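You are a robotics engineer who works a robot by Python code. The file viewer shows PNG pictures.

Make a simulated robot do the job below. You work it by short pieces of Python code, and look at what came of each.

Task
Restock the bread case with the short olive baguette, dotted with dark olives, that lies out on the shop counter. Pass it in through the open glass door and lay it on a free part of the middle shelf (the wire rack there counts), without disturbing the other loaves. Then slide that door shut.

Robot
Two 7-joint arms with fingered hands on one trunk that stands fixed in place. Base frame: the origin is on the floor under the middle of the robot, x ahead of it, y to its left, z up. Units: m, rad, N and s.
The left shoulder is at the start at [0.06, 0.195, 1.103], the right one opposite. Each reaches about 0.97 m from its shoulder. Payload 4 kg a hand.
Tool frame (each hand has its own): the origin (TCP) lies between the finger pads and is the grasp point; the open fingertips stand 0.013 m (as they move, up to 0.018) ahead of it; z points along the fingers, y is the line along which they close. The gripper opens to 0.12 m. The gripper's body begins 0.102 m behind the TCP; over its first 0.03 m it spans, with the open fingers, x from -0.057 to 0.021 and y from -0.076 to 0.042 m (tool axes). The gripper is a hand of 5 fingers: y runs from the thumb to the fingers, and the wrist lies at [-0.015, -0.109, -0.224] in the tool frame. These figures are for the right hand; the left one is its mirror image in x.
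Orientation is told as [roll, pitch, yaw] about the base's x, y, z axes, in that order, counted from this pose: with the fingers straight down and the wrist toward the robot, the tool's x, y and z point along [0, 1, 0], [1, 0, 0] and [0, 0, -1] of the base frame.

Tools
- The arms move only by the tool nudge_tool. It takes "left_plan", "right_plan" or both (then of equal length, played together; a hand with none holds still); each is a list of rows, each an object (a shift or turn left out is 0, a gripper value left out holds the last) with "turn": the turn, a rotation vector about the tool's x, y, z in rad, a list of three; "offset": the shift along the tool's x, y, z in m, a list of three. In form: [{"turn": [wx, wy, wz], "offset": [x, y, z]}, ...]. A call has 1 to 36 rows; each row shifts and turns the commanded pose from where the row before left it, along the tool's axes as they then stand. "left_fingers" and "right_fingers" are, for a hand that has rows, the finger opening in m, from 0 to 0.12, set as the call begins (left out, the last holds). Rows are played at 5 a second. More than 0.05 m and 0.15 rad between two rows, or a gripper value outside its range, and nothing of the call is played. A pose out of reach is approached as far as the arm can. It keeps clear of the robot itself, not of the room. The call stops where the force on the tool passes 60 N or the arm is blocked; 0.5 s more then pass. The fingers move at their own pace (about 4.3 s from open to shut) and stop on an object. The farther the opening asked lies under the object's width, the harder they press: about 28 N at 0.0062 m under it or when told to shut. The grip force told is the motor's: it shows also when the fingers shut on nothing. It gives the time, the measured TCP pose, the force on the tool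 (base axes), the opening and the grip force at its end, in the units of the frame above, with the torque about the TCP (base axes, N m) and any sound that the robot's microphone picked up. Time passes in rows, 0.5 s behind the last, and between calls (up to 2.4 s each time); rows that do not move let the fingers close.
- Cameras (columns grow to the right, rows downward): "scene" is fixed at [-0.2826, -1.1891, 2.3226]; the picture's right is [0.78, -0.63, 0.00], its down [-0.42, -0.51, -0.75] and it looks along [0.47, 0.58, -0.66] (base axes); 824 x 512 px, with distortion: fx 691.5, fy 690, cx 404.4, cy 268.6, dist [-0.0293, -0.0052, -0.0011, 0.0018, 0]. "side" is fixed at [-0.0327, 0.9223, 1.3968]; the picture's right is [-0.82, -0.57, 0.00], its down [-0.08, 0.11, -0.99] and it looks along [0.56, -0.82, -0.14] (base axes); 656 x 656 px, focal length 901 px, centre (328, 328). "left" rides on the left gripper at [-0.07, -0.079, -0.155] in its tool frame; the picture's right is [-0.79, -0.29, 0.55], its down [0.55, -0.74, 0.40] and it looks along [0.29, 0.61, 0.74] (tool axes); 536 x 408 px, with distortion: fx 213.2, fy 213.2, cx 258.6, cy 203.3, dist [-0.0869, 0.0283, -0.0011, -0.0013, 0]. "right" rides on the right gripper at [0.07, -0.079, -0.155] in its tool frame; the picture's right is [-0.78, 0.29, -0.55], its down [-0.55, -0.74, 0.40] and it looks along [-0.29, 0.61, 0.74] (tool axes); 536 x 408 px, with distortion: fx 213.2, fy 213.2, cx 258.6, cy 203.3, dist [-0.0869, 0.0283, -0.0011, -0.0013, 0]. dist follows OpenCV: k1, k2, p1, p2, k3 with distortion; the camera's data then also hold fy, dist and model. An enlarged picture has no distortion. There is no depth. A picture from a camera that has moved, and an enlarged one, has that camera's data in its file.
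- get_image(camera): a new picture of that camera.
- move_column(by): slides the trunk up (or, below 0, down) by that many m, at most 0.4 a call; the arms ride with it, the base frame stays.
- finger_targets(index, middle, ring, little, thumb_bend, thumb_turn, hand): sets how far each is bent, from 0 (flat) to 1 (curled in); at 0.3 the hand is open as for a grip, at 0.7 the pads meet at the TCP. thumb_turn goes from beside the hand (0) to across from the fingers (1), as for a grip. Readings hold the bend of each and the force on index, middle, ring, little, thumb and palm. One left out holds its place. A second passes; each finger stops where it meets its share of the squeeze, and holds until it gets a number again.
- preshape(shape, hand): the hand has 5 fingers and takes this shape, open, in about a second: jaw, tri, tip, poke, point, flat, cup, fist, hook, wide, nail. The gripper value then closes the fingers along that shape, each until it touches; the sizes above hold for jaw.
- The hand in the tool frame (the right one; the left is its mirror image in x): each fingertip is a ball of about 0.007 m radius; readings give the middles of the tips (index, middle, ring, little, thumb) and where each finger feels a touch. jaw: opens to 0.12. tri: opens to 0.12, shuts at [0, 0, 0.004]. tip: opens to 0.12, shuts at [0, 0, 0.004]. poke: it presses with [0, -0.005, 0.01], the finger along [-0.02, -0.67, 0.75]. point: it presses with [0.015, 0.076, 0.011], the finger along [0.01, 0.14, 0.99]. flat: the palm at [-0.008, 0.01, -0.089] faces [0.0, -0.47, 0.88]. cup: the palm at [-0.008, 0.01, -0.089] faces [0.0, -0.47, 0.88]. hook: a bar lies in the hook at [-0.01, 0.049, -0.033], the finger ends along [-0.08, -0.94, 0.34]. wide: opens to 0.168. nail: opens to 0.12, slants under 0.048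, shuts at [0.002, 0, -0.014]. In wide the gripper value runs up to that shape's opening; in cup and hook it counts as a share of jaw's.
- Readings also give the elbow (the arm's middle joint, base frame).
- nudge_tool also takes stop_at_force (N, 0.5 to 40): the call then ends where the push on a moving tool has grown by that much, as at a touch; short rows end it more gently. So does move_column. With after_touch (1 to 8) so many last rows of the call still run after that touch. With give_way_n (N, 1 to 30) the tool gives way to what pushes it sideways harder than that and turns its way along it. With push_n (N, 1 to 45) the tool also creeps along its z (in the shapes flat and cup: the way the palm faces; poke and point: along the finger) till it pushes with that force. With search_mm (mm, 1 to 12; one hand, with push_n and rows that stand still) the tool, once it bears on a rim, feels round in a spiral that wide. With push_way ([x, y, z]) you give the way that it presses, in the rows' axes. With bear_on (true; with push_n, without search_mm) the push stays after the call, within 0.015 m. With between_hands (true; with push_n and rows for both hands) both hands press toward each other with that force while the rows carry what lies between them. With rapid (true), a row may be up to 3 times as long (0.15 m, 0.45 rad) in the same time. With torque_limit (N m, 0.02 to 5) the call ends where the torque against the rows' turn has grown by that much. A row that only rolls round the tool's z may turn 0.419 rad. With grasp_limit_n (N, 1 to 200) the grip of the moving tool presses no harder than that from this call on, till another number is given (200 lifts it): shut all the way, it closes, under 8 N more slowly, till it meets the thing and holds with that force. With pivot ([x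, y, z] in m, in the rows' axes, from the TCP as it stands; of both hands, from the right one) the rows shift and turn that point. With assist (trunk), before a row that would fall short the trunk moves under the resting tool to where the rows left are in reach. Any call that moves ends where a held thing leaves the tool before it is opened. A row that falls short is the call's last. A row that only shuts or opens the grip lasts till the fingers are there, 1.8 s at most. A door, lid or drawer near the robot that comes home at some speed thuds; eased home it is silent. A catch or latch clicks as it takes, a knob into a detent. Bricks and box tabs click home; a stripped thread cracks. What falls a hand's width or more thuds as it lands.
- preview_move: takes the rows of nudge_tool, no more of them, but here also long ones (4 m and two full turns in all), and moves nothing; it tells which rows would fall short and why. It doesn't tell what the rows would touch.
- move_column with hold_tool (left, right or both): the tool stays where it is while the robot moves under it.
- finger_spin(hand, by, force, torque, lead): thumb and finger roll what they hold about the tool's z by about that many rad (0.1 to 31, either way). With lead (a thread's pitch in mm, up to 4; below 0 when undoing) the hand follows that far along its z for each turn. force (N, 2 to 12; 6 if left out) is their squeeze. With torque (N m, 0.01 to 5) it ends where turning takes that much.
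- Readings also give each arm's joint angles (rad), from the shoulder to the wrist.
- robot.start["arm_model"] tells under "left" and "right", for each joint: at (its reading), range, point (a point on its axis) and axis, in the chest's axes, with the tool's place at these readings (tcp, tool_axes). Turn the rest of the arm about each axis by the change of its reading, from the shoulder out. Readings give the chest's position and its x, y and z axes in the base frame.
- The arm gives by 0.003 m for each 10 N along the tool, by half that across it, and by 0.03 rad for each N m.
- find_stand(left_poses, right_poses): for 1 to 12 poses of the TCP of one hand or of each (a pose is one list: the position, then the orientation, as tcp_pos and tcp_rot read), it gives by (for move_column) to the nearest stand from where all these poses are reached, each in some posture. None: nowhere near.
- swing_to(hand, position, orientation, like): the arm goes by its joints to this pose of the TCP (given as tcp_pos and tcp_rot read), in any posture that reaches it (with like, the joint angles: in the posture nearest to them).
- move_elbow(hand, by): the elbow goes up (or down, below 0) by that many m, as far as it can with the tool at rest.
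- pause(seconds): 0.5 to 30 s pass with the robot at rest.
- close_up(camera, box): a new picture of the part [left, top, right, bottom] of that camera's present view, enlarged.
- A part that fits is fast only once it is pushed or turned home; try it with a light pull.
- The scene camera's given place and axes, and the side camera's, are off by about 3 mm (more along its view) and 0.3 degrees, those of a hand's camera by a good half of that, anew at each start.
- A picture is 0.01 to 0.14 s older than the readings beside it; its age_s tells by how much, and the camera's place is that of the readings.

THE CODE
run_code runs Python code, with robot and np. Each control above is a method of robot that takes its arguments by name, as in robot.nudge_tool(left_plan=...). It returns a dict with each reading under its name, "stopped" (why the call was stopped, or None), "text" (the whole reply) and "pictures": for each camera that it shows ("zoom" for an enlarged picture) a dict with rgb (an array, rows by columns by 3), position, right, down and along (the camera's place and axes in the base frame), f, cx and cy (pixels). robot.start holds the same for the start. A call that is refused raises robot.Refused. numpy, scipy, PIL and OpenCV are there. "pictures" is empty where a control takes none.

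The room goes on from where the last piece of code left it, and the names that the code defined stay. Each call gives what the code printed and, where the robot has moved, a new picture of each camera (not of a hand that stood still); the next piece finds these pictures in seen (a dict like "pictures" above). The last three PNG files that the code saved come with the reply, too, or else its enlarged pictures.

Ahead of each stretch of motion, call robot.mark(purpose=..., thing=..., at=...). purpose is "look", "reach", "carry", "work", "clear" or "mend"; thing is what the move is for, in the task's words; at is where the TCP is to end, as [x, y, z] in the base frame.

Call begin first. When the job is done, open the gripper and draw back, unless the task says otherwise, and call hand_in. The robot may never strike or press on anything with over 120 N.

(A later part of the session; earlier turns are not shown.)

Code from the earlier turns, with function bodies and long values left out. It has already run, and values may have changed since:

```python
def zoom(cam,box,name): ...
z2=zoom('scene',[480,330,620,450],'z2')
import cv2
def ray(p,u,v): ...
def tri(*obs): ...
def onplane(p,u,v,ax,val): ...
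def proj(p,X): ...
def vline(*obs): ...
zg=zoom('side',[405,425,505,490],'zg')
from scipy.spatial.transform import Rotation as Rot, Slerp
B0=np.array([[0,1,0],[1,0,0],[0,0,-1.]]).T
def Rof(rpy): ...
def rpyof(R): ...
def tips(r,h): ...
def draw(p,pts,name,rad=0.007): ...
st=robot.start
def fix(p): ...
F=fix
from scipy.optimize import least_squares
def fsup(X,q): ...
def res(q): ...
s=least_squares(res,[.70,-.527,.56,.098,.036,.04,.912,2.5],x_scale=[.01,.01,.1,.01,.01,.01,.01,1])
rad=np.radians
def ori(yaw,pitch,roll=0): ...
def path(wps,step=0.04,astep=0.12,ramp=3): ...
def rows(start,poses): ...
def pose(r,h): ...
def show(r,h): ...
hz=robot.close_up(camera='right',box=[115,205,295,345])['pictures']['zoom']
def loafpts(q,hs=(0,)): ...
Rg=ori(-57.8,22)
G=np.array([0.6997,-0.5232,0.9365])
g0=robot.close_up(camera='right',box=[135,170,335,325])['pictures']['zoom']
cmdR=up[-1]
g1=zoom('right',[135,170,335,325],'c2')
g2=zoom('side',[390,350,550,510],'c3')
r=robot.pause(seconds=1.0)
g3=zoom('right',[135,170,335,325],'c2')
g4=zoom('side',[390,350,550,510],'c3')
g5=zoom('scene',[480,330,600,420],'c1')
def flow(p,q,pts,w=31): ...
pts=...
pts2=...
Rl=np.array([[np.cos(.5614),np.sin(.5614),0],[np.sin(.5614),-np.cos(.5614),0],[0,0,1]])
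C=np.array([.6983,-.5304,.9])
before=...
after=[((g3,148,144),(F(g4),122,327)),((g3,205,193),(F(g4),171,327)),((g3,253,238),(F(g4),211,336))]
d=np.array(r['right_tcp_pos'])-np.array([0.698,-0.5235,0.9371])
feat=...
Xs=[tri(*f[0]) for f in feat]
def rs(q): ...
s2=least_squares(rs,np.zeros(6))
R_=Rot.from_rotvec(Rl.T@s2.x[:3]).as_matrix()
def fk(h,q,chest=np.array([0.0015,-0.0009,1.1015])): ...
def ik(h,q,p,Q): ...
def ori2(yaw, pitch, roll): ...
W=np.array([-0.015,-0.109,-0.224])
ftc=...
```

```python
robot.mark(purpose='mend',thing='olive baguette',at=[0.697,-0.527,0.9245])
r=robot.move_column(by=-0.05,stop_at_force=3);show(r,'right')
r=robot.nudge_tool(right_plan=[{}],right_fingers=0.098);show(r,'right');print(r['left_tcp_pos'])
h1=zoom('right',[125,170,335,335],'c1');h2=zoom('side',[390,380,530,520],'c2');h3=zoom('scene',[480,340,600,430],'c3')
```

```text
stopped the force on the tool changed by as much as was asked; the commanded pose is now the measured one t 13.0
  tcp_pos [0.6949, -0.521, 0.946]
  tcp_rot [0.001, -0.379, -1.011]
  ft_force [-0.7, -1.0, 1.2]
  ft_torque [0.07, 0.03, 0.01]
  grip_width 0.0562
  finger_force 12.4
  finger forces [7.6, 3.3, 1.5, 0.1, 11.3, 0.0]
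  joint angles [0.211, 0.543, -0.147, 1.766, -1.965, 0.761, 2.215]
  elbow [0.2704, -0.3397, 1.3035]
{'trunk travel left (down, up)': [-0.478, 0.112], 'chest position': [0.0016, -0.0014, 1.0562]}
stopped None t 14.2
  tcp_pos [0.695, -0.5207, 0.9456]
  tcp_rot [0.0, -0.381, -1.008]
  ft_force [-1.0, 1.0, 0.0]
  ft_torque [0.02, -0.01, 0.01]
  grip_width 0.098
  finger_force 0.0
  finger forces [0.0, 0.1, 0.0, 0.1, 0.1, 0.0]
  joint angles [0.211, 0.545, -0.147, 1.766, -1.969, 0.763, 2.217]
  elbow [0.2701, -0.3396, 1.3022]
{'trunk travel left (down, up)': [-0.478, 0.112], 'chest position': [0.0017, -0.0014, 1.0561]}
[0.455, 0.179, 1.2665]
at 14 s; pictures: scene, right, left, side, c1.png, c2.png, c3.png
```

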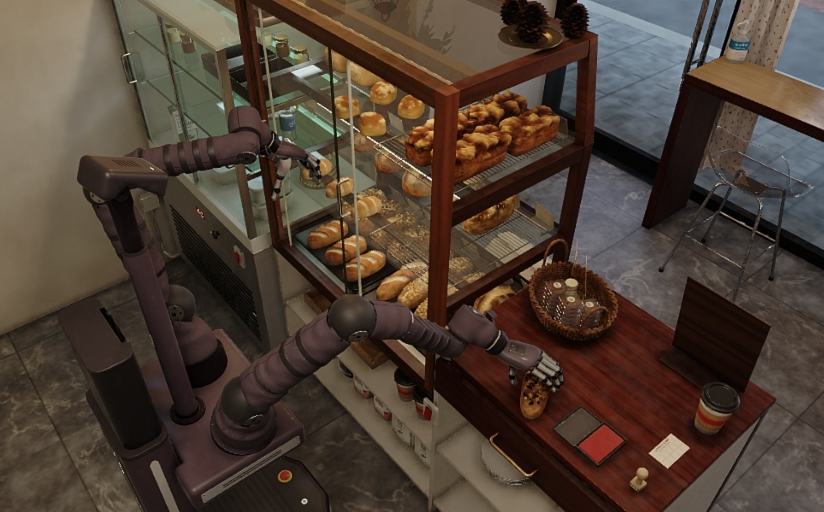

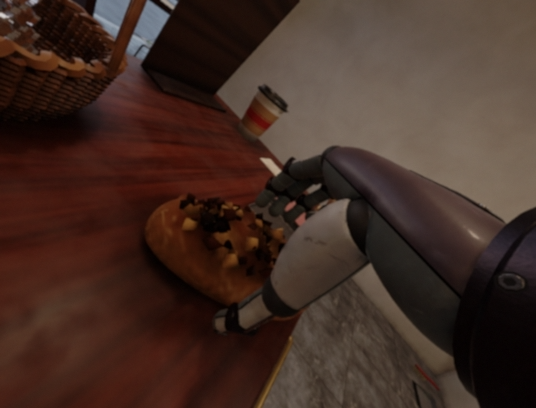

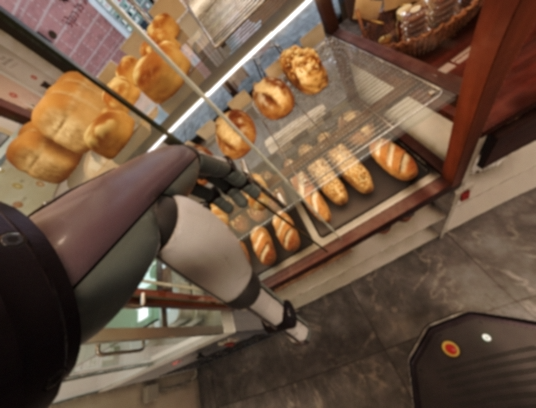

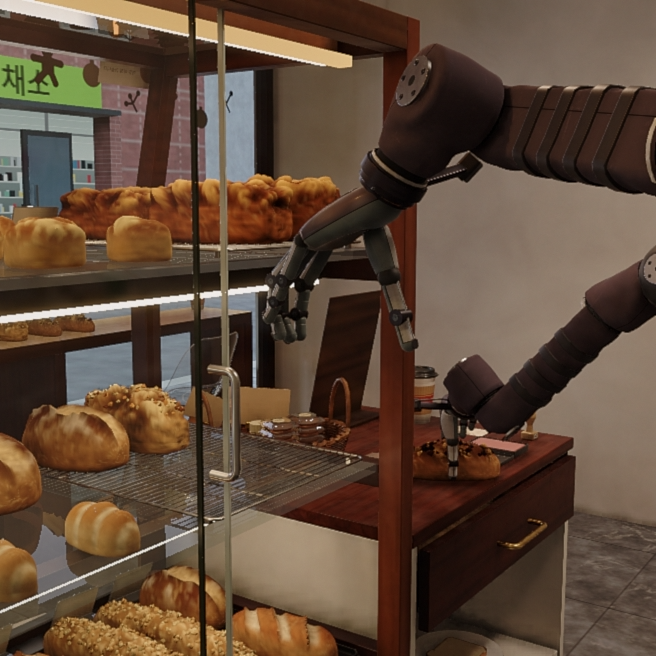

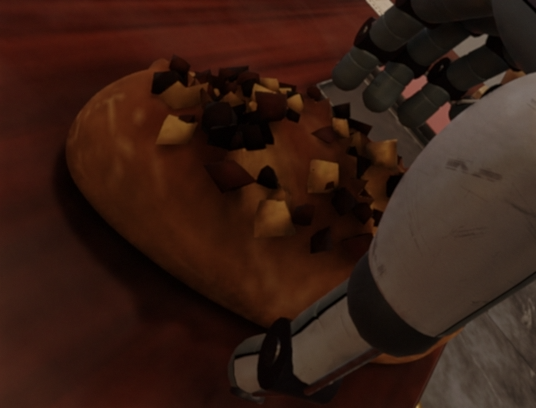

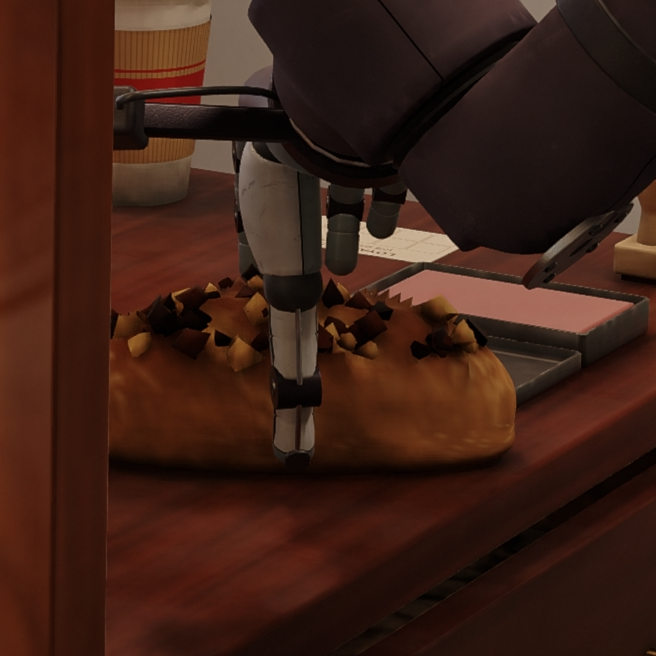

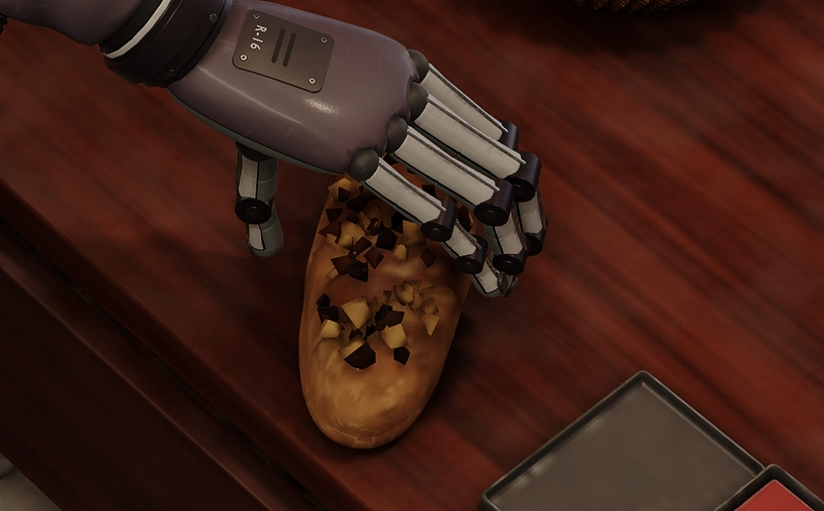

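```python
now=[[(h1,177,130),(F(h2),140,344)],[(h1,229,176),(F(h2),191,343)],[(h1,272,219),(F(h2),243,354)],[(h1,323,176),(F(h2),256,308)],[(h1,267,177),(F(h2),221,338)],
[(F(h3),356,313),(F(h2),437,310)],[(F(h3),331,329),(F(h2),462,334)],[(F(h3),360,356),(F(h2),477,333)]]
def loafpose(obs,R0=np.eye(3),t0=None):
    t0=C if t0 is None else t0
    def rs(q):
        R=Rot.from_rotvec(q[:3]).as_matrix()@R0;o=[]
        for (X,_),f in zip(Xs,obs):
            Y=R@(X-C)+t0+q[3:]
            for p,u,v in f:
                c0,dd=ray(p,u,v);o+=list(np.cross(Y-c0,dd))
        return np.array(o)
    s2=least_squares(rs,np.zeros(6));return np.degrees(s2.x[:3]),t0+s2.x[3:],np.abs(s2.fun).max()
ang,C2,e=loafpose(now);print(ang,C2,e)
yaw=-57.8+ang[2];th=rad(yaw+90);u_=np.array([np.cos(th),np.sin(th),0]);v_=np.array([np.sin(th),-np.cos(th),0])
cmdR=pose(r,'right')
roll,pit=22,7
R2=ori2(yaw,pit,roll);G2=np.r_[C2[:2],0.9235]-0.001*u_-0.0005*v_
print(G2,((G2+np.array(r['right_fingertips'])@R2.T)-np.r_[C2[:2],.9])@np.array([u_,v_,[0,0,1]]).T)
Rp=ori2(-20,pit+2,roll)
cw=[(G2,R2),(G2+[-.006,.004,.06],R2),(np.array([0.585,-0.43,1.07]),ori2(-48,pit,roll)),(np.array([0.51,-0.25,1.10]),ori2(-33,pit,roll)),(np.array([0.53,-0.07,1.095]),ori2(-23,pit,roll)),(np.array([0.63,-0.005,1.08]),Rp),(np.array([0.745,-0.005,1.064]),Rp)]
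ps=path([cmdR,(G2,R2)])+path(cw);q=r['right_joint angles']
for i,(p,Q) in enumerate(ps):
    q=ik('right',q,p,Q)
    x,_,P,A=fk('right',q)
    if i%3==0 or i==len(ps)-1: print(i,p,np.round(q,2),P[5],A[5],round(np.hypot(.656-P[5][0],1.328-P[5][2]),3))
print(robot.preview_move(right_plan=rows(cmdR,ps[:36]))['text'],len(ps))
```

```text
[-0.1907 -0.3129  0.7021] [ 0.695  -0.526   0.9002] 0.0014224966944872408
[ 0.6939 -0.5261  0.9235] [[ 0.0034  0.0561  0.0276]
 [-0.0127  0.0565  0.0209]
 [-0.0294  0.0551  0.0186]
 [-0.0492  0.0572  0.0283]
 [ 0.0036 -0.0569  0.0133]]
0 [ 0.6949 -0.5211  0.9438] [ 0.26  0.61 -0.15  1.77 -2.08  0.73  2.36] [ 0.5807 -0.38    1.1143] [-0.7856 -0.0537 -0.6165] 0.227
3 [ 0.6942 -0.5247  0.929 ] [ 0.44  0.57 -0.08  1.76 -2.24  0.42  2.59] [ 0.5533 -0.4394  1.1158] [-0.7837 -0.094  -0.614 ] 0.236
6 [ 0.6937 -0.526   0.9365] [ 0.52  0.55 -0.03  1.74 -2.3   0.3   2.67] [ 0.543  -0.4626  1.1243] [-0.772  -0.1114 -0.6259] 0.233
9 [ 0.6601 -0.5011  1.0262] [ 0.32  0.31 -0.18  1.89 -1.99  0.23  2.37] [ 0.5061 -0.4464  1.2141] [-0.6873  0.1165 -0.717 ] 0.188
12 [ 0.5828 -0.4274  1.0709] [ 0.25  0.02 -0.16  2.21 -1.96  0.25  2.28] [ 0.4238 -0.3893  1.2588] [-0.6677  0.1306 -0.733 ] 0.242
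15 [ 0.5287 -0.3274  1.0937] [ 0.16 -0.19 -0.04  2.44 -1.8   0.31  2.13] [ 0.3658 -0.314   1.2815] [-0.6438  0.1753 -0.7449] 0.294
18 [ 0.505  -0.2138  1.101 ] [ 0.04 -0.24  0.13  2.55 -1.67  0.41  2.14] [ 0.3418 -0.2229  1.2889] [-0.6633  0.0753 -0.7446] 0.317
21 [ 0.515  -0.0987  1.0978] [-0.08 -0.07  0.3   2.51 -1.67  0.55  2.29] [ 0.3538 -0.1255  1.2857] [-0.6657 -0.145  -0.7321] 0.305
24 [ 0.5938 -0.0177  1.0852] [-0.14  0.27  0.34  2.25 -1.78  0.66  2.35] [ 0.4305 -0.0525  1.27  ] [-0.631  -0.2567 -0.7321] 0.233
27 [ 0.7067 -0.0011  1.0693] [-0.14  0.55  0.3   1.89 -1.77  0.64  2.2 ] [ 0.5421 -0.0372  1.2527] [-0.6395 -0.12   -0.7594] 0.137
29 [ 0.745 -0.005  1.064] [-0.13  0.64  0.29  1.75 -1.73  0.62  2.12] [ 0.5804 -0.0412  1.2474] [-0.6437 -0.032  -0.7646] 0.11
every row is in reach
right fingertips at the last pose, as now bent (base frame): [[0.798, -0.02, 1.07], [0.794, -0.035, 1.064], [0.786, -0.051, 1.062], [0.781, -0.07, 1.071], [0.694, 0.019, 1.052]] 30
at 14 s; pictures: scene, side
```

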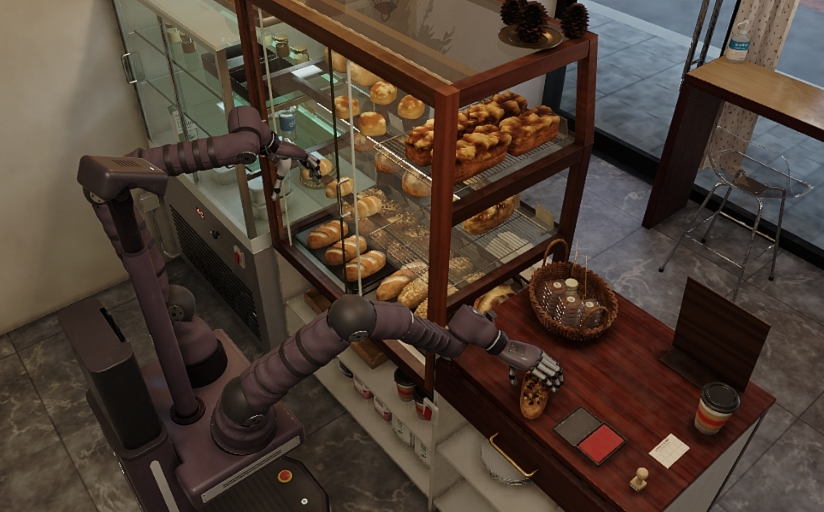

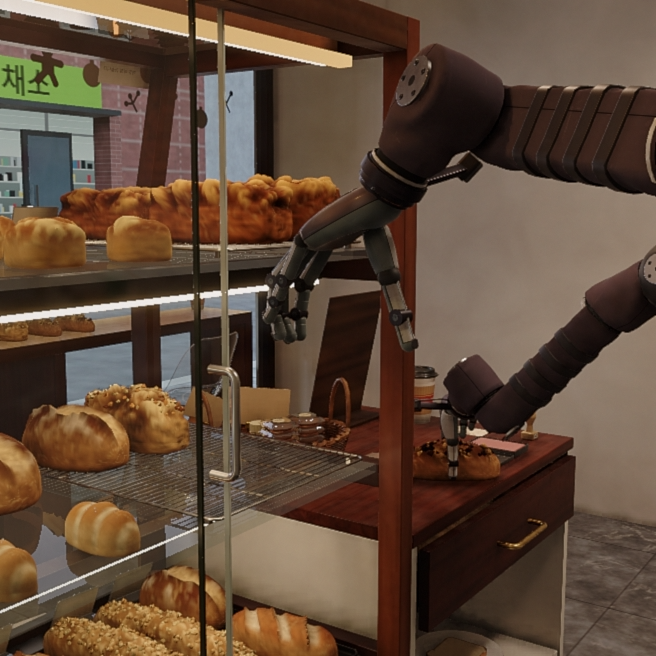

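```python
re=path([cmdR,(G2,R2)],astep=0.11,ramp=2)
r=robot.nudge_tool(right_plan=rows(cmdR,re));cmdR=re[-1]
show(r,'right');print((tips(r,'right')-np.r_[C2[:2],.9])@np.array([u_,v_,[0,0,1]]).T)
if r['stopped'] is None and np.linalg.norm(r['right_ft_force'])<4 and max(r['right_finger forces'])<1.5:
    r=robot.nudge_tool(right_plan=[{}],right_fingers=0.045,grasp_limit_n=12)
    show(r,'right');print((tips(r,'right')-np.r_[C2[:2],.9])@np.array([u_,v_,[0,0,1]]).T);print(r['right_fingertips'],r['right_touch'])
    g0=zoom('right',[135,170,345,345],'c1')
```

```text
stopped None t 15.9
  tcp_pos [0.6924, -0.5264, 0.923]
  tcp_rot [0.39, -0.118, -1.04]
  ft_force [0.3, -0.3, 0.0]
  ft_torque [0.01, 0.02, 0.02]
  grip_width 0.098
  finger_force 0.1
  finger forces [0.0, 0.1, 0.0, 0.0, 0.0, 0.0]
  joint angles [0.485, 0.485, -0.04, 1.761, -2.143, 0.291, 2.527]
  elbow [0.2353, -0.3844, 1.2963]
{'trunk travel left (down, up)': [-0.478, 0.112], 'chest position': [0.0016, -0.0016, 1.0561]}
[[ 0.0021  0.0555  0.0273]
 [-0.0139  0.056   0.0206]
 [-0.0304  0.056   0.0192]
 [-0.0505  0.0567  0.0279]
 [ 0.0021 -0.0574  0.0126]]
stopped None t 17.4
  tcp_pos [0.6925, -0.5264, 0.9228]
  tcp_rot [0.391, -0.115, -1.04]
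  ft_force [-0.2, 0.2, 0.2]
  ft_torque [0.01, 0.0, 0.0]
  grip_width 0.0628
  finger_force 12.0
  finger forces [6.6, 3.2, 1.3, 0.0, 11.4, 0.0]
  joint angles [0.483, 0.487, -0.042, 1.761, -2.142, 0.291, 2.525]
  elbow [0.2353, -0.3844, 1.2963]
{'trunk travel left (down, up)': [-0.478, 0.112], 'chest position': [0.0016, -0.0016, 1.0561]}
[[ 0.0034  0.0387  0.0251]
 [-0.0122  0.0373  0.0187]
 [-0.0298  0.0351  0.0168]
 [-0.05    0.0322  0.0248]
 [ 0.0006 -0.0406  0.0145]]
[[0.006, 0.0394, 0.0049], [-0.0108, 0.038, 0.0048], [-0.0278, 0.0363, -0.0004], [-0.0435, 0.0352, -0.0157], [-0.0003, -0.0404, 0.0039]] [[0.0063, 0.0353, 0.0026], [-0.0108, 0.0331, 0.0033], [-0.0272, 0.0315, 0.0], None, [0.0004, -0.0354, 0.0043]]
at 17 s; pictures: scene, right, side, c1.png
```

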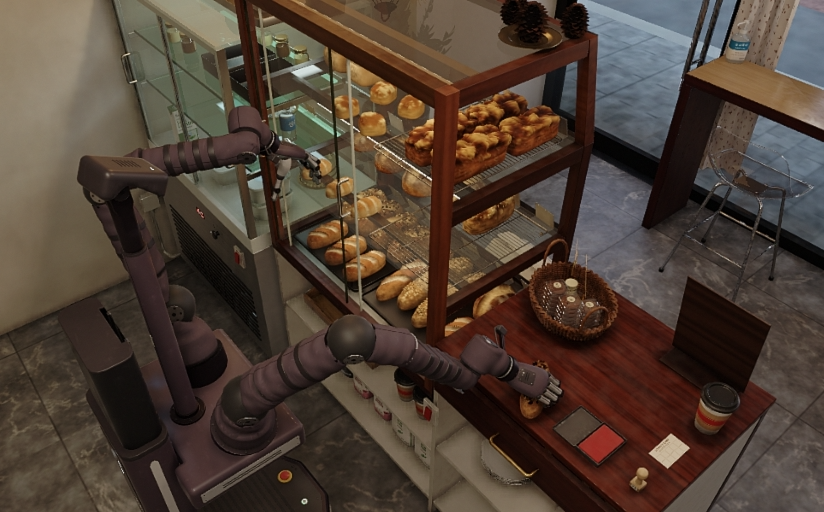

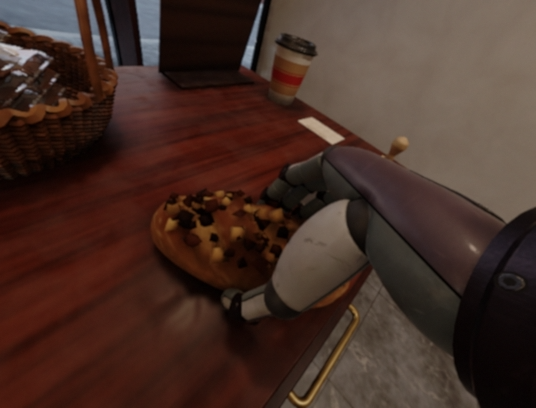

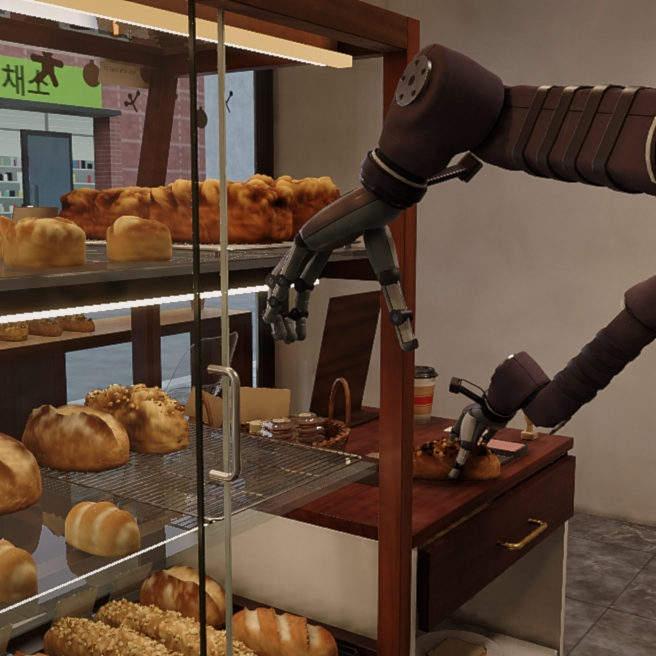

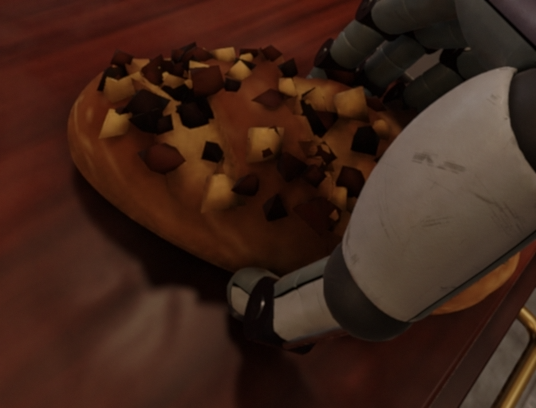

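```python
PL=np.array([0.748,-0.005,1.048])
robot.mark(purpose='carry',thing='olive baguette',at=PL.tolist())
up=path([cmdR,(G2+np.array([-0.006,0.004,0.06]),R2)],step=0.025,ramp=2)
r=robot.nudge_tool(right_plan=rows(cmdR,up));cmdR=up[-1]
show(r,'right');print(r['right_fingertips'],r['right_touch'])
g1=zoom('right',[135,170,345,345],'c1');g2=zoom('side',[390,350,550,510],'c2')
pts=[(115,123),(160,158),(212,152),(265,143),(218,195),(275,207),(350,102),(205,80)]
print(flow(g0,g1,pts))
```

```text
stopped None t 18.8
  tcp_pos [0.6872, -0.5228, 0.9847]
  tcp_rot [0.389, -0.117, -1.04]
  ft_force [0.3, -0.7, -0.5]
  ft_torque [0.0, 0.01, -0.02]
  grip_width 0.0617
  finger_force 11.9
  finger forces [6.8, 3.5, 1.4, 0.0, 11.8, 0.1]
  joint angles [0.344, 0.386, -0.119, 1.775, -1.759, 0.295, 2.187]
  elbow [0.2171, -0.3633, 1.3278]
{'trunk travel left (down, up)': [-0.478, 0.112], 'chest position': [0.0016, -0.0016, 1.0561]}
[[0.006, 0.0394, 0.0049], [-0.0108, 0.038, 0.0048], [-0.0278, 0.0363, -0.0004], [-0.0426, 0.0347, -0.0143], [0.0009, -0.0403, 0.0046]] [[0.0072, 0.0351, 0.0028], [-0.0114, 0.0328, 0.0037], [-0.0267, 0.0312, -0.0003], None, [0.0006, -0.0354, 0.0056]]
[[-0.1708 -0.6328]
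 [-0.6771 -1.2331]
 [-1.0412 -1.1422]
 [-1.5907 -1.7172]
 [-0.7849 -2.6864]
 [-1.3191 -1.4282]
 [-1.2789 -1.0312]
 [-1.0117 -0.5274]]
at 19 s; pictures: scene, right, side, c1.png, c2.png
```

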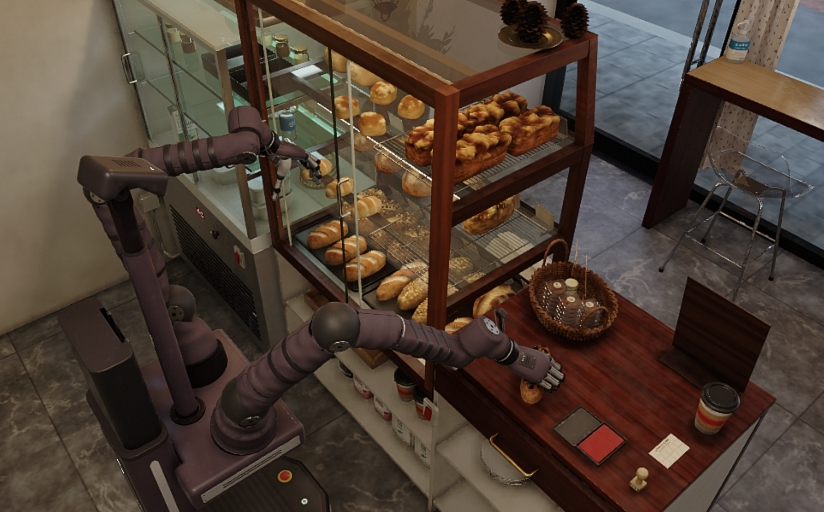

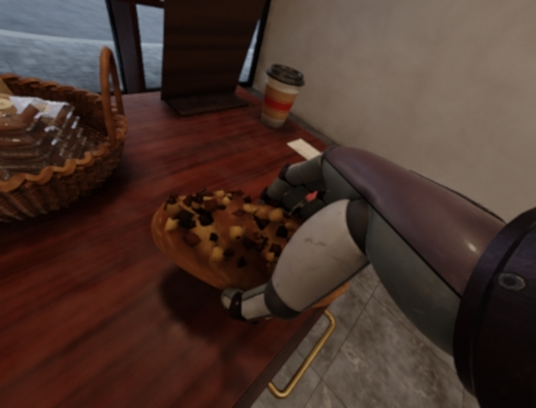

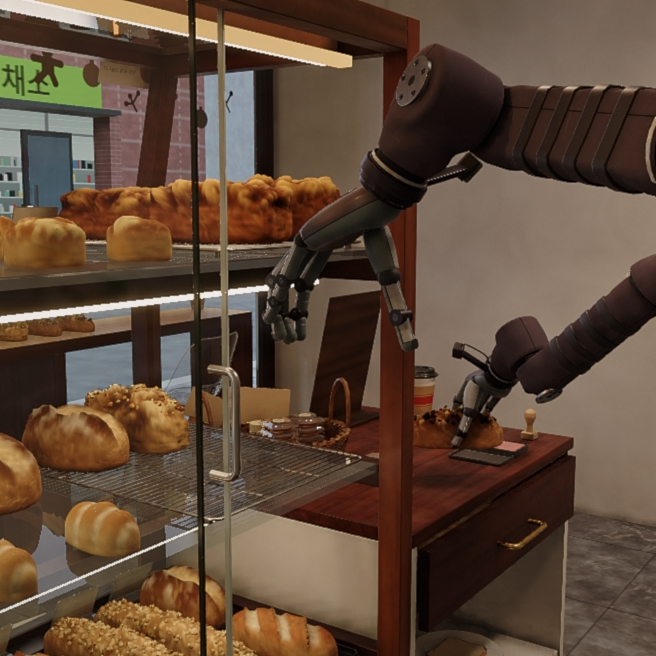

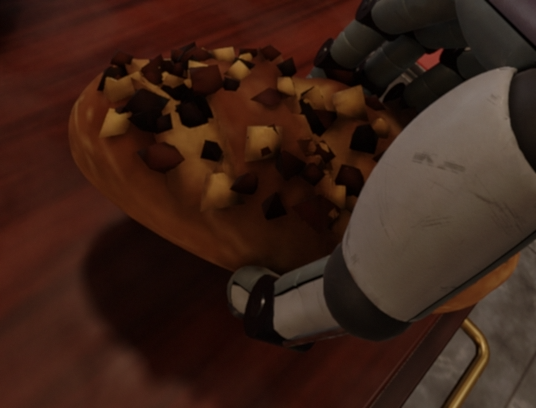

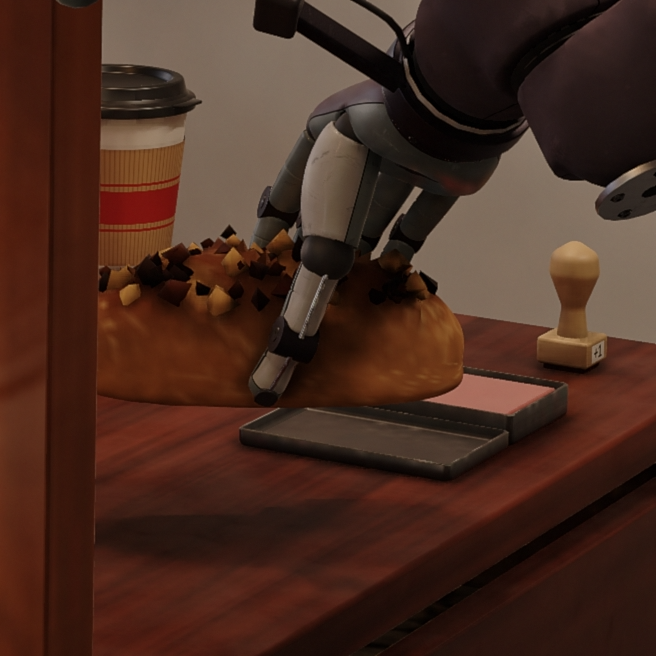

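```python
lp=loafpts(np.r_[C2[0],C2[1],th,s.x[3:]]);lp=np.r_[lp,lp*[1,1,0]+[0,0,0.9]]
loafT=(lp-G2)@R2
def boxd(X,lo,hi): return np.linalg.norm(np.maximum(0,np.maximum(np.array(lo)-X,X-np.array(hi))),axis=1)
OB={'post/side':([0.607,-0.235,0],[1.2,-0.192,2]),'door':([0.63,0.16,0],[0.64,0.6,2]),'handle':([0.59,0.183,1.09],[0.635,0.196,1.225]),'top':([0.654,-0.2,1.325],[1.2,0.6,1.35]),'lamp':([0.72,-0.2,1.275],[0.78,0.6,1.33]),'rack':([0.654,-0.2,1.0],[1.2,0.6,1.026]),'lefthand':([0.3,0.15,1.25],[0.54,0.25,1.55]),'leftcam':([0.34,0.08,1.39],[0.41,0.2,1.46])}
parts={'loaf':(loafT,0),'fingers':(np.array([[x,0.062,z] for x in(0.01,-0.045) for z in(-0.01,-0.04)]),0.012),'cam':(np.array([[0.07,-0.079,-0.155],[0.075,-0.09,-0.17]]),0.02),'wrist':(W[None],0.085),'flange':(np.array([[-0.015,-0.04,-0.13]]),0.045)}
def clear(ps,parts=parts):
    for n,(X,rr) in parts.items():
        print(n,{k:round(float(min(boxd(p+X@Q.T,*b).min() for p,Q in ps)-rr),3) for k,b in OB.items()})
Rp=ori2(-20,pit+1,roll)
cw=[cmdR,(np.array([0.585,-0.43,1.065]),ori2(-48,pit,roll)),(np.array([0.51,-0.25,1.10]),ori2(-33,pit,roll)),(np.array([0.525,-0.07,1.095]),ori2(-23,pit,roll)),(np.array([0.60,0.0,1.083]),Rp),(np.array([0.68,0.005,1.072]),Rp)]
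ps=path(cw,step=0.036);fin=path([ps[-1],(np.array([0.748,0.003,1.060]),Rp)],step=0.025,ramp=2)
clear(ps);print();clear(fin);print(len(ps));print(robot.preview_move(right_plan=rows(cmdR,ps+fin))['text'])
X=fin[-1][0]+loafT@Rp.T;print(X.min(0),X.max(0))
```

```text
loaf {'post/side': 0.022, 'door': 0.071, 'handle': 0.095, 'top': 0.206, 'lamp': 0.166, 'rack': 0.022, 'lefthand': 0.178, 'leftcam': 0.31}
fingers {'post/side': 0.039, 'door': 0.165, 'handle': 0.189, 'top': 0.18, 'lamp': 0.14, 'rack': 0.034, 'lefthand': 0.226, 'leftcam': 0.333}
cam {'post/side': 0.116, 'door': 0.097, 'handle': 0.111, 'top': 0.091, 'lamp': 0.117, 'rack': 0.194, 'lefthand': 0.074, 'leftcam': 0.127}
wrist {'post/side': 0.097, 'door': 0.138, 'handle': 0.145, 'top': 0.067, 'lamp': 0.118, 'rack': 0.184, 'lefthand': 0.097, 'leftcam': 0.088}
flange {'post/side': 0.115, 'door': 0.148, 'handle': 0.169, 'top': 0.107, 'lamp': 0.104, 'rack': 0.117, 'lefthand': 0.148, 'leftcam': 0.205}

loaf {'post/side': 0.11, 'door': 0.095, 'handle': 0.12, 'top': 0.214, 'lamp': 0.166, 'rack': 0.01, 'lefthand': 0.243, 'leftcam': 0.403}
fingers {'post/side': 0.108, 'door': 0.193, 'handle': 0.215, 'top': 0.195, 'lamp': 0.145, 'rack': 0.022, 'lefthand': 0.284, 'leftcam': 0.428}
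cam {'post/side': 0.22, 'door': 0.088, 'handle': 0.11, 'top': 0.073, 'lamp': 0.064, 'rack': 0.172, 'lefthand': 0.088, 'leftcam': 0.214}
wrist {'post/side': 0.073, 'door': 0.115, 'handle': 0.134, 'top': 0.019, 'lamp': 0.052, 'rack': 0.145, 'lefthand': 0.099, 'leftcam': 0.127}
flange {'post/side': 0.113, 'door': 0.147, 'handle': 0.17, 'top': 0.106, 'lamp': 0.071, 'rack': 0.098, 'lefthand': 0.165, 'leftcam': 0.271}
23
every row is in reach
right fingertips at the last pose, as now bent (base frame): [[0.786, -0.005, 1.063], [0.78, -0.02, 1.057], [0.771, -0.035, 1.054], [0.762, -0.052, 1.062], [0.712, 0.021, 1.052]]
[ 0.7003 -0.0819  1.0359] [0.7979 0.0892 1.1008]
at 19 s; pictures: scene, side
```

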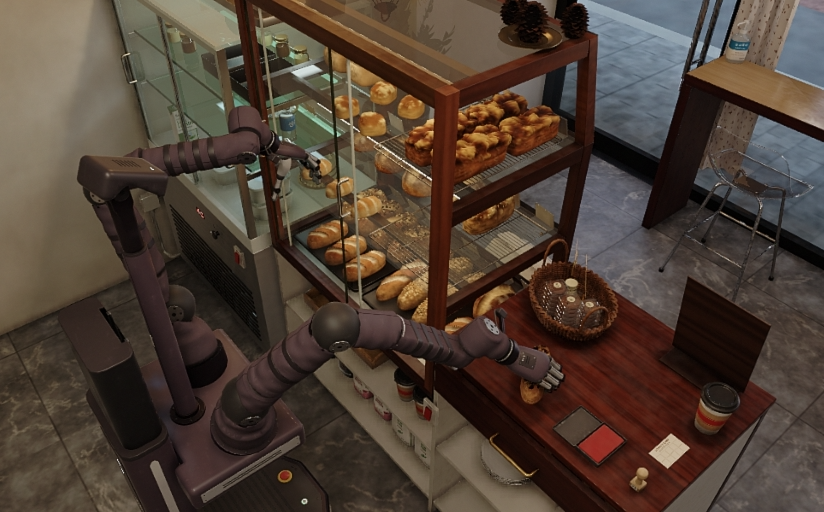

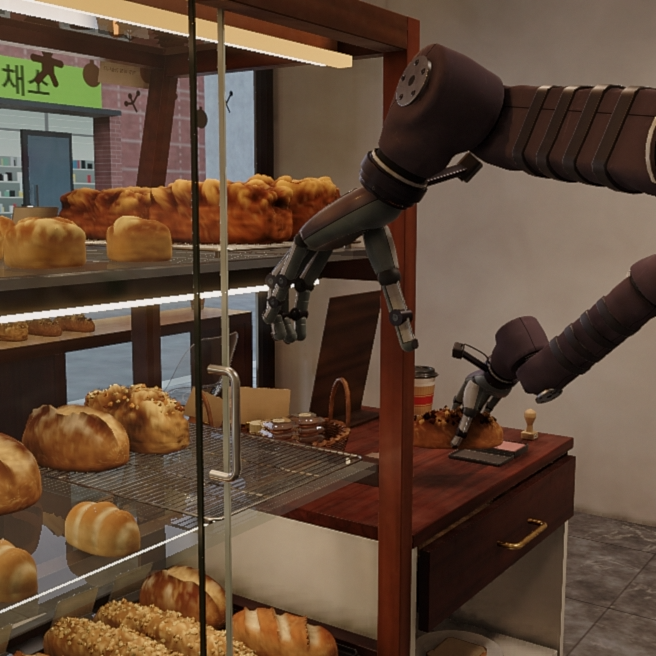

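```python
cw=[cmdR,(np.array([0.565,-0.44,1.07]),ori2(-45,pit,roll)),(np.array([0.505,-0.26,1.11]),ori2(-27,pit,roll)),(np.array([0.52,-0.07,1.10]),ori2(-21,pit,roll)),(np.array([0.60,0.0,1.085]),Rp),(np.array([0.68,0.005,1.072]),Rp)]
ps=path(cw,step=0.036);clear(ps);q=r['right_joint angles']
for i,(p,Q) in enumerate(ps):
    q=ik('right',q,p,Q)
    if i%2==0:print(i,p,np.round(q,2))
print(robot.preview_move(right_plan=rows(cmdR,ps+fin))['text'])
```

```text
loaf {'post/side': 0.037, 'door': 0.071, 'handle': 0.096, 'top': 0.205, 'lamp': 0.166, 'rack': 0.022, 'lefthand': 0.175, 'leftcam': 0.303}
fingers {'post/side': 0.042, 'door': 0.166, 'handle': 0.189, 'top': 0.178, 'lamp': 0.139, 'rack': 0.034, 'lefthand': 0.224, 'leftcam': 0.327}
cam {'post/side': 0.143, 'door': 0.097, 'handle': 0.111, 'top': 0.091, 'lamp': 0.117, 'rack': 0.194, 'lefthand': 0.075, 'leftcam': 0.123}
wrist {'post/side': 0.097, 'door': 0.138, 'handle': 0.145, 'top': 0.067, 'lamp': 0.118, 'rack': 0.184, 'lefthand': 0.097, 'leftcam': 0.086}
flange {'post/side': 0.115, 'door': 0.148, 'handle': 0.169, 'top': 0.107, 'lamp': 0.104, 'rack': 0.117, 'lefthand': 0.148, 'leftcam': 0.203}
0 [ 0.6787 -0.5178  0.9899] [ 0.42  0.42 -0.11  1.82 -2.1   0.27  2.5 ]
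2 [ 0.6332 -0.4951  1.0217] [ 0.45  0.25 -0.09  1.98 -2.19  0.21  2.51]
4 [ 0.5824 -0.4591  1.0575] [ 0.43  0.06 -0.09  2.15 -2.18  0.16  2.42]
6 [ 0.5439 -0.4056  1.0853] [ 0.41 -0.11 -0.02  2.31 -1.93  0.14  2.15]
8 [ 0.5206 -0.3397  1.1018] [ 0.39 -0.23  0.13  2.43 -1.63  0.16  1.89]
10 [ 0.5065 -0.2696  1.1095] [ 0.31 -0.28  0.22  2.5  -1.48  0.2   1.8 ]
12 [ 0.4977 -0.1982  1.1106] [ 0.24 -0.28  0.35  2.55 -1.53  0.29  1.96]
14 [ 0.5004 -0.1266  1.1065] [ 0.18 -0.19  0.48  2.55 -1.6   0.41  2.15]
16 [ 0.5259 -0.0603  1.0986] [ 0.13  0.01  0.58  2.45 -1.68  0.57  2.29]
18 [ 0.5764 -0.0108  1.089 ] [ 0.07  0.27  0.61  2.28 -1.76  0.72  2.33]
20 [0.6445 0.0063 1.0777] [ 0.04  0.47  0.57  2.07 -1.8   0.77  2.25]
22 [0.68  0.005 1.072] [ 0.04  0.55  0.55  1.96 -1.8   0.76  2.2 ]
every row is in reach
right fingertips at the last pose, as now bent (base frame): [[0.786, -0.005, 1.063], [0.779, -0.02, 1.057], [0.771, -0.035, 1.054], [0.762, -0.052, 1.062], [0.712, 0.021, 1.051]]
at 19 s; pictures: scene, side
```

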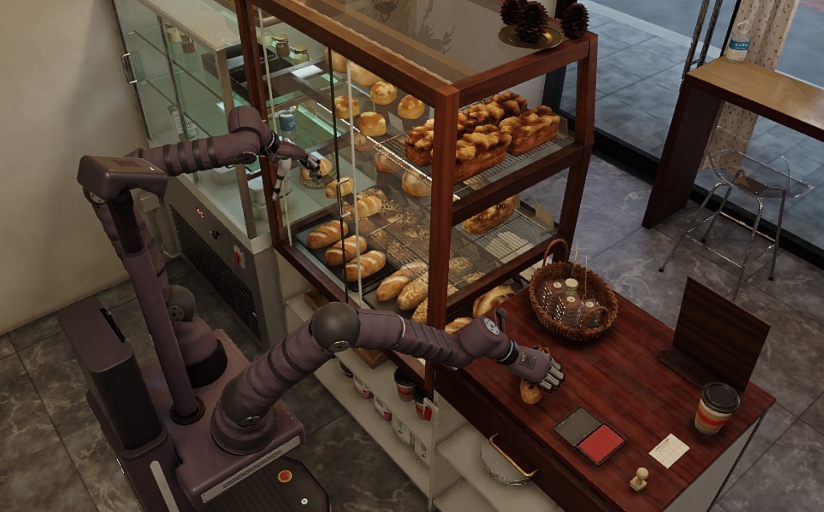

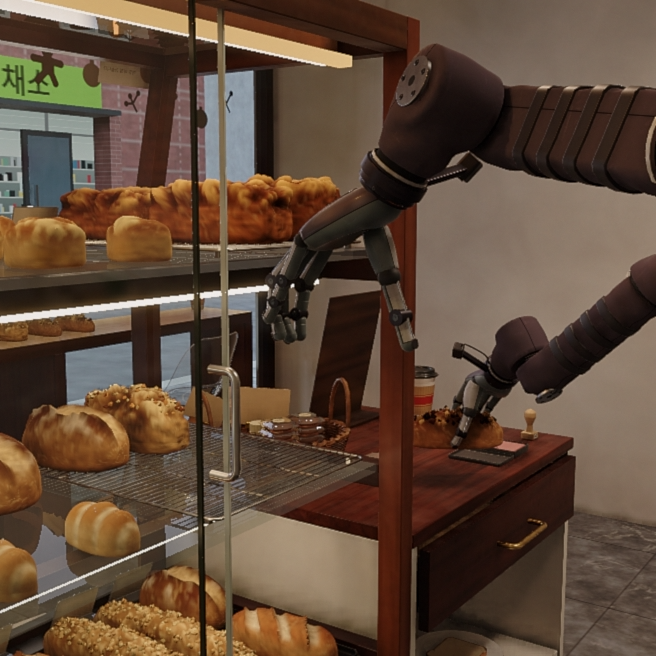

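```python
r=robot.nudge_tool(right_plan=rows(cmdR,ps));cmdR=ps[-1]
show(r,'right');print(r['right_fingertips'],r['right_touch'])
g3=zoom('right',[135,170,345,345],'c1');print(flow(g1,g3,pts))
x,_,P,A=fk('right',r['right_joint angles'],np.array(r['chest position']));print(x,P[5],A[5])
```

```text
stopped None t 24.5
  tcp_pos [0.6788, 0.0043, 1.0707]
  tcp_rot [0.384, -0.127, -0.401]
  ft_force [-0.6, -0.5, -1.5]
  ft_torque [0.03, 0.0, -0.02]
  grip_width 0.0616
  finger_force 12.0
  finger forces [6.7, 3.5, 1.9, 0.1, 12.0, 0.0]
  joint angles [-0.112, 0.459, 0.424, 1.902, -1.592, 0.712, 2.049]
  elbow [0.2457, -0.2638, 1.3531]
{'trunk travel left (down, up)': [-0.478, 0.112], 'chest position': [0.0011, -0.0004, 1.0543]}
[[0.006, 0.0394, 0.0049], [-0.0108, 0.038, 0.0048], [-0.0278, 0.0363, -0.0004], [-0.0426, 0.0347, -0.0143], [0.0004, -0.0402, 0.0035]] [[0.0057, 0.0355, 0.0029], [-0.0116, 0.0334, 0.0031], [-0.0269, 0.0313, 0.0002], None, [0.001, -0.035, 0.0049]]
[[ 35.5071 120.3949]
 [ 39.0054  55.5119]
 [  0.3519   1.5846]
 [  0.3161   0.8546]
 [  0.4712  -2.6231]
 [  2.0117   2.0705]
 [ -0.0227  -0.451 ]
 [ -0.0606   2.2807]]
[0.6789 0.0044 1.0729] [ 0.5174 -0.0344  1.2585] [-0.6548  0.0329 -0.7551]
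at 24 s; pictures: scene, right, side, c1.png
```

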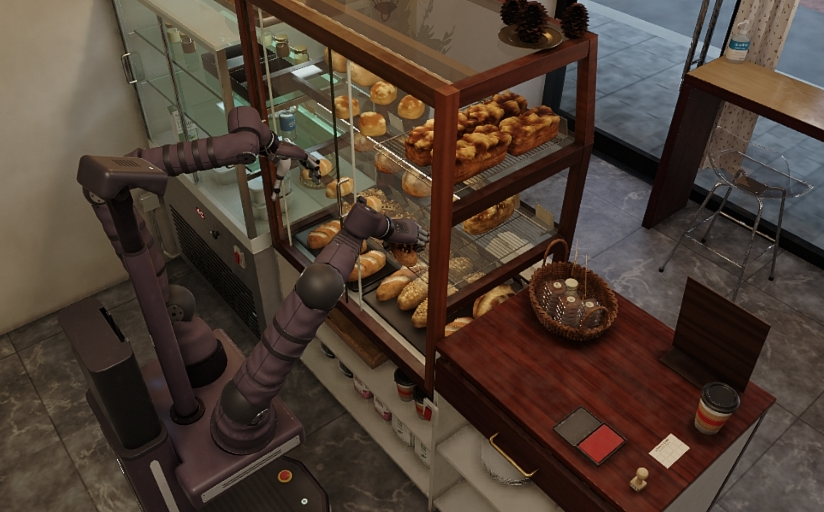

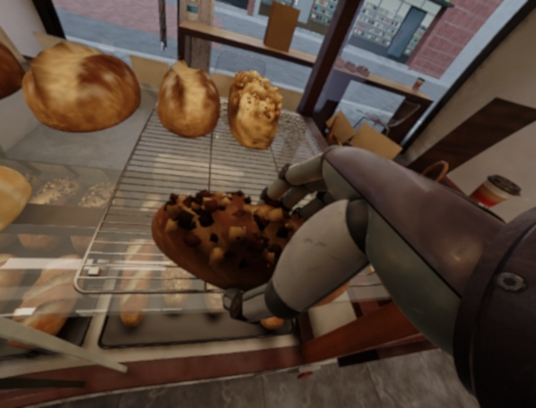

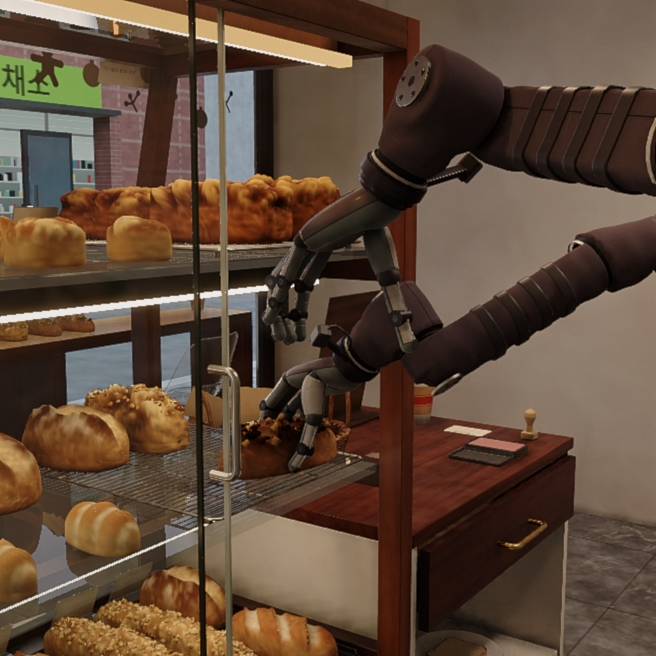

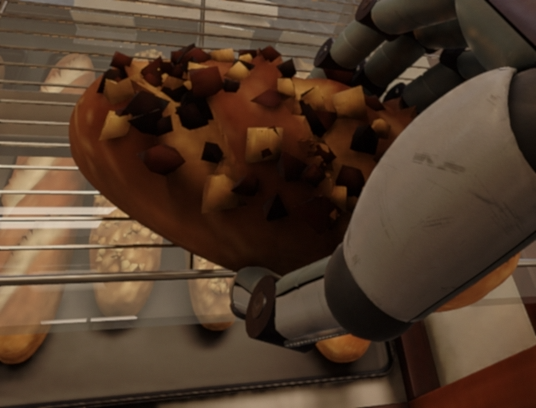

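```python
b=robot.close_up(camera='side',box=[200,220,480,500])['pictures']['zoom']
def cyl(c,a,hl=0.075,rr=0.042):
    e1=np.cross(a,[0,1,0]);e1/=np.linalg.norm(e1);e2=np.cross(a,e1)
    return np.array([c+sg*hl*a+rr*(np.cos(t)*e1+np.sin(t)*e2) for sg in(-1,1) for t in np.linspace(0,6.28,24)])
edge=np.array([[0.655,y,z] for y in np.linspace(-.19,.3,25) for z in (1.328,1.012)])
draw(F(b),np.r_[cyl(P[5],A[5]),edge],'c1',0.0008)
a=robot.close_up(camera='scene',box=[320,130,470,290])['pictures']['zoom'];draw(F(a),np.r_[cyl(P[5],A[5]),edge],'c2',0.0008)
Rr=seen['right'];print([onplane(Rr,u,v,2,1.024) for u,v in [(76,291),(255,151),(190,139)]])
```

```text
[array([0.6646, 0.1465, 1.024 ]), array([ 0.9076, -0.037 ,  1.024 ]), array([0.9164, 0.0752, 1.024 ])]
at 24 s; pictures: c1.png, c2.png
```

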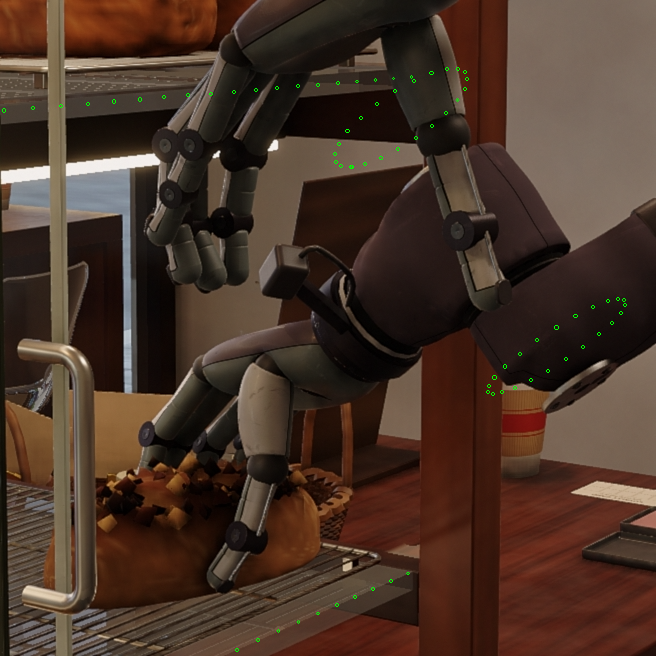

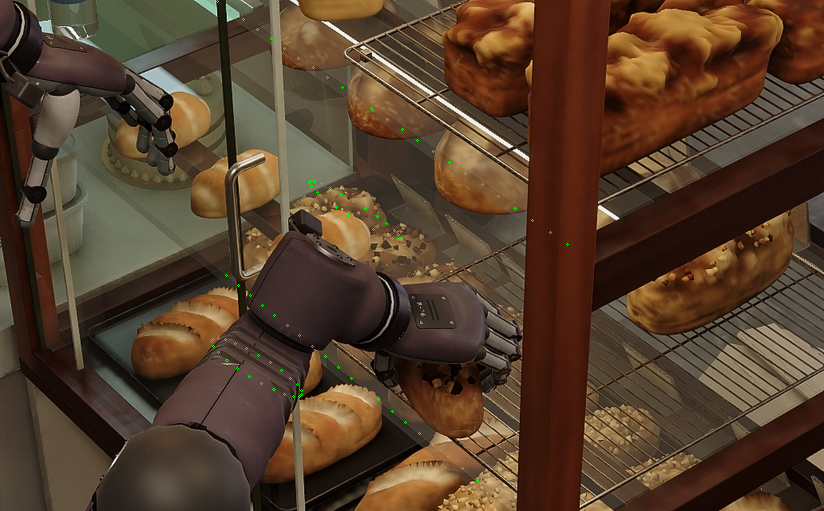

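```python
Rp=ori2(-20,pit,roll)
robot.mark(purpose='carry',thing='olive baguette',at=[0.76,0.0,1.048])
fin=path([cmdR,(np.array([0.76,0.0,1.059]),Rp)],step=0.028,ramp=2)
r=robot.nudge_tool(right_plan=rows(cmdR,fin));cmdR=fin[-1];show(r,'right')
if r['stopped'] is None and np.linalg.norm(r['right_ft_force'])<4:
    dn=[(cmdR[0]+[0,0,-0.003*i],Rp) for i in range(1,7)]
    r=robot.nudge_tool(right_plan=rows(cmdR,dn),stop_at_force=2.5);show(r,'right')
zz=zoom('side',[150,370,350,530],'c1')
```

```text
stopped None t 25.7
  tcp_pos [0.7602, 0.0015, 1.058]
  tcp_rot [0.386, -0.116, -0.398]
  ft_force [0.3, -0.7, -1.0]
  ft_torque [-0.03, 0.01, 0.0]
  grip_width 0.0616
  finger_force 12.4
  finger forces [6.7, 3.4, 1.8, 0.0, 11.9, 0.0]
  joint angles [-0.112, 0.658, 0.4, 1.606, -1.524, 0.702, 1.862]
  elbow [0.3005, -0.2437, 1.3107]
{'trunk travel left (down, up)': [-0.478, 0.112], 'chest position': [0.0014, -0.0003, 1.0543]}
stopped stopped in row 6 (right hand): the force on the tool changed by as much as was asked; the commanded pose now lies on the row's line, as far along as the tool got t 27.6
  tcp_pos [0.7586, 0.0005, 1.0464]
  tcp_rot [0.388, -0.116, -0.4]
  ft_force [0.5, -0.6, 0.8]
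  ft_torque [0.07, 0.03, -0.04]
  grip_width 0.0618
  finger_force 11.7
  finger forces [6.9, 3.6, 1.8, 0.0, 11.9, 0.0]
  joint angles [-0.11, 0.663, 0.382, 1.628, -1.56, 0.682, 1.906]
  elbow [0.3022, -0.243, 1.3124]
{'trunk travel left (down, up)': [-0.478, 0.112], 'chest position': [0.0013, -0.0004, 1.0542], 'stopped in row 6 (right hand)': "the force on the tool changed by as much as was asked; the commanded pose now lies on the row's line, as far along as the tool got"}
at 28 s; pictures: scene, right, side, c1.png
```

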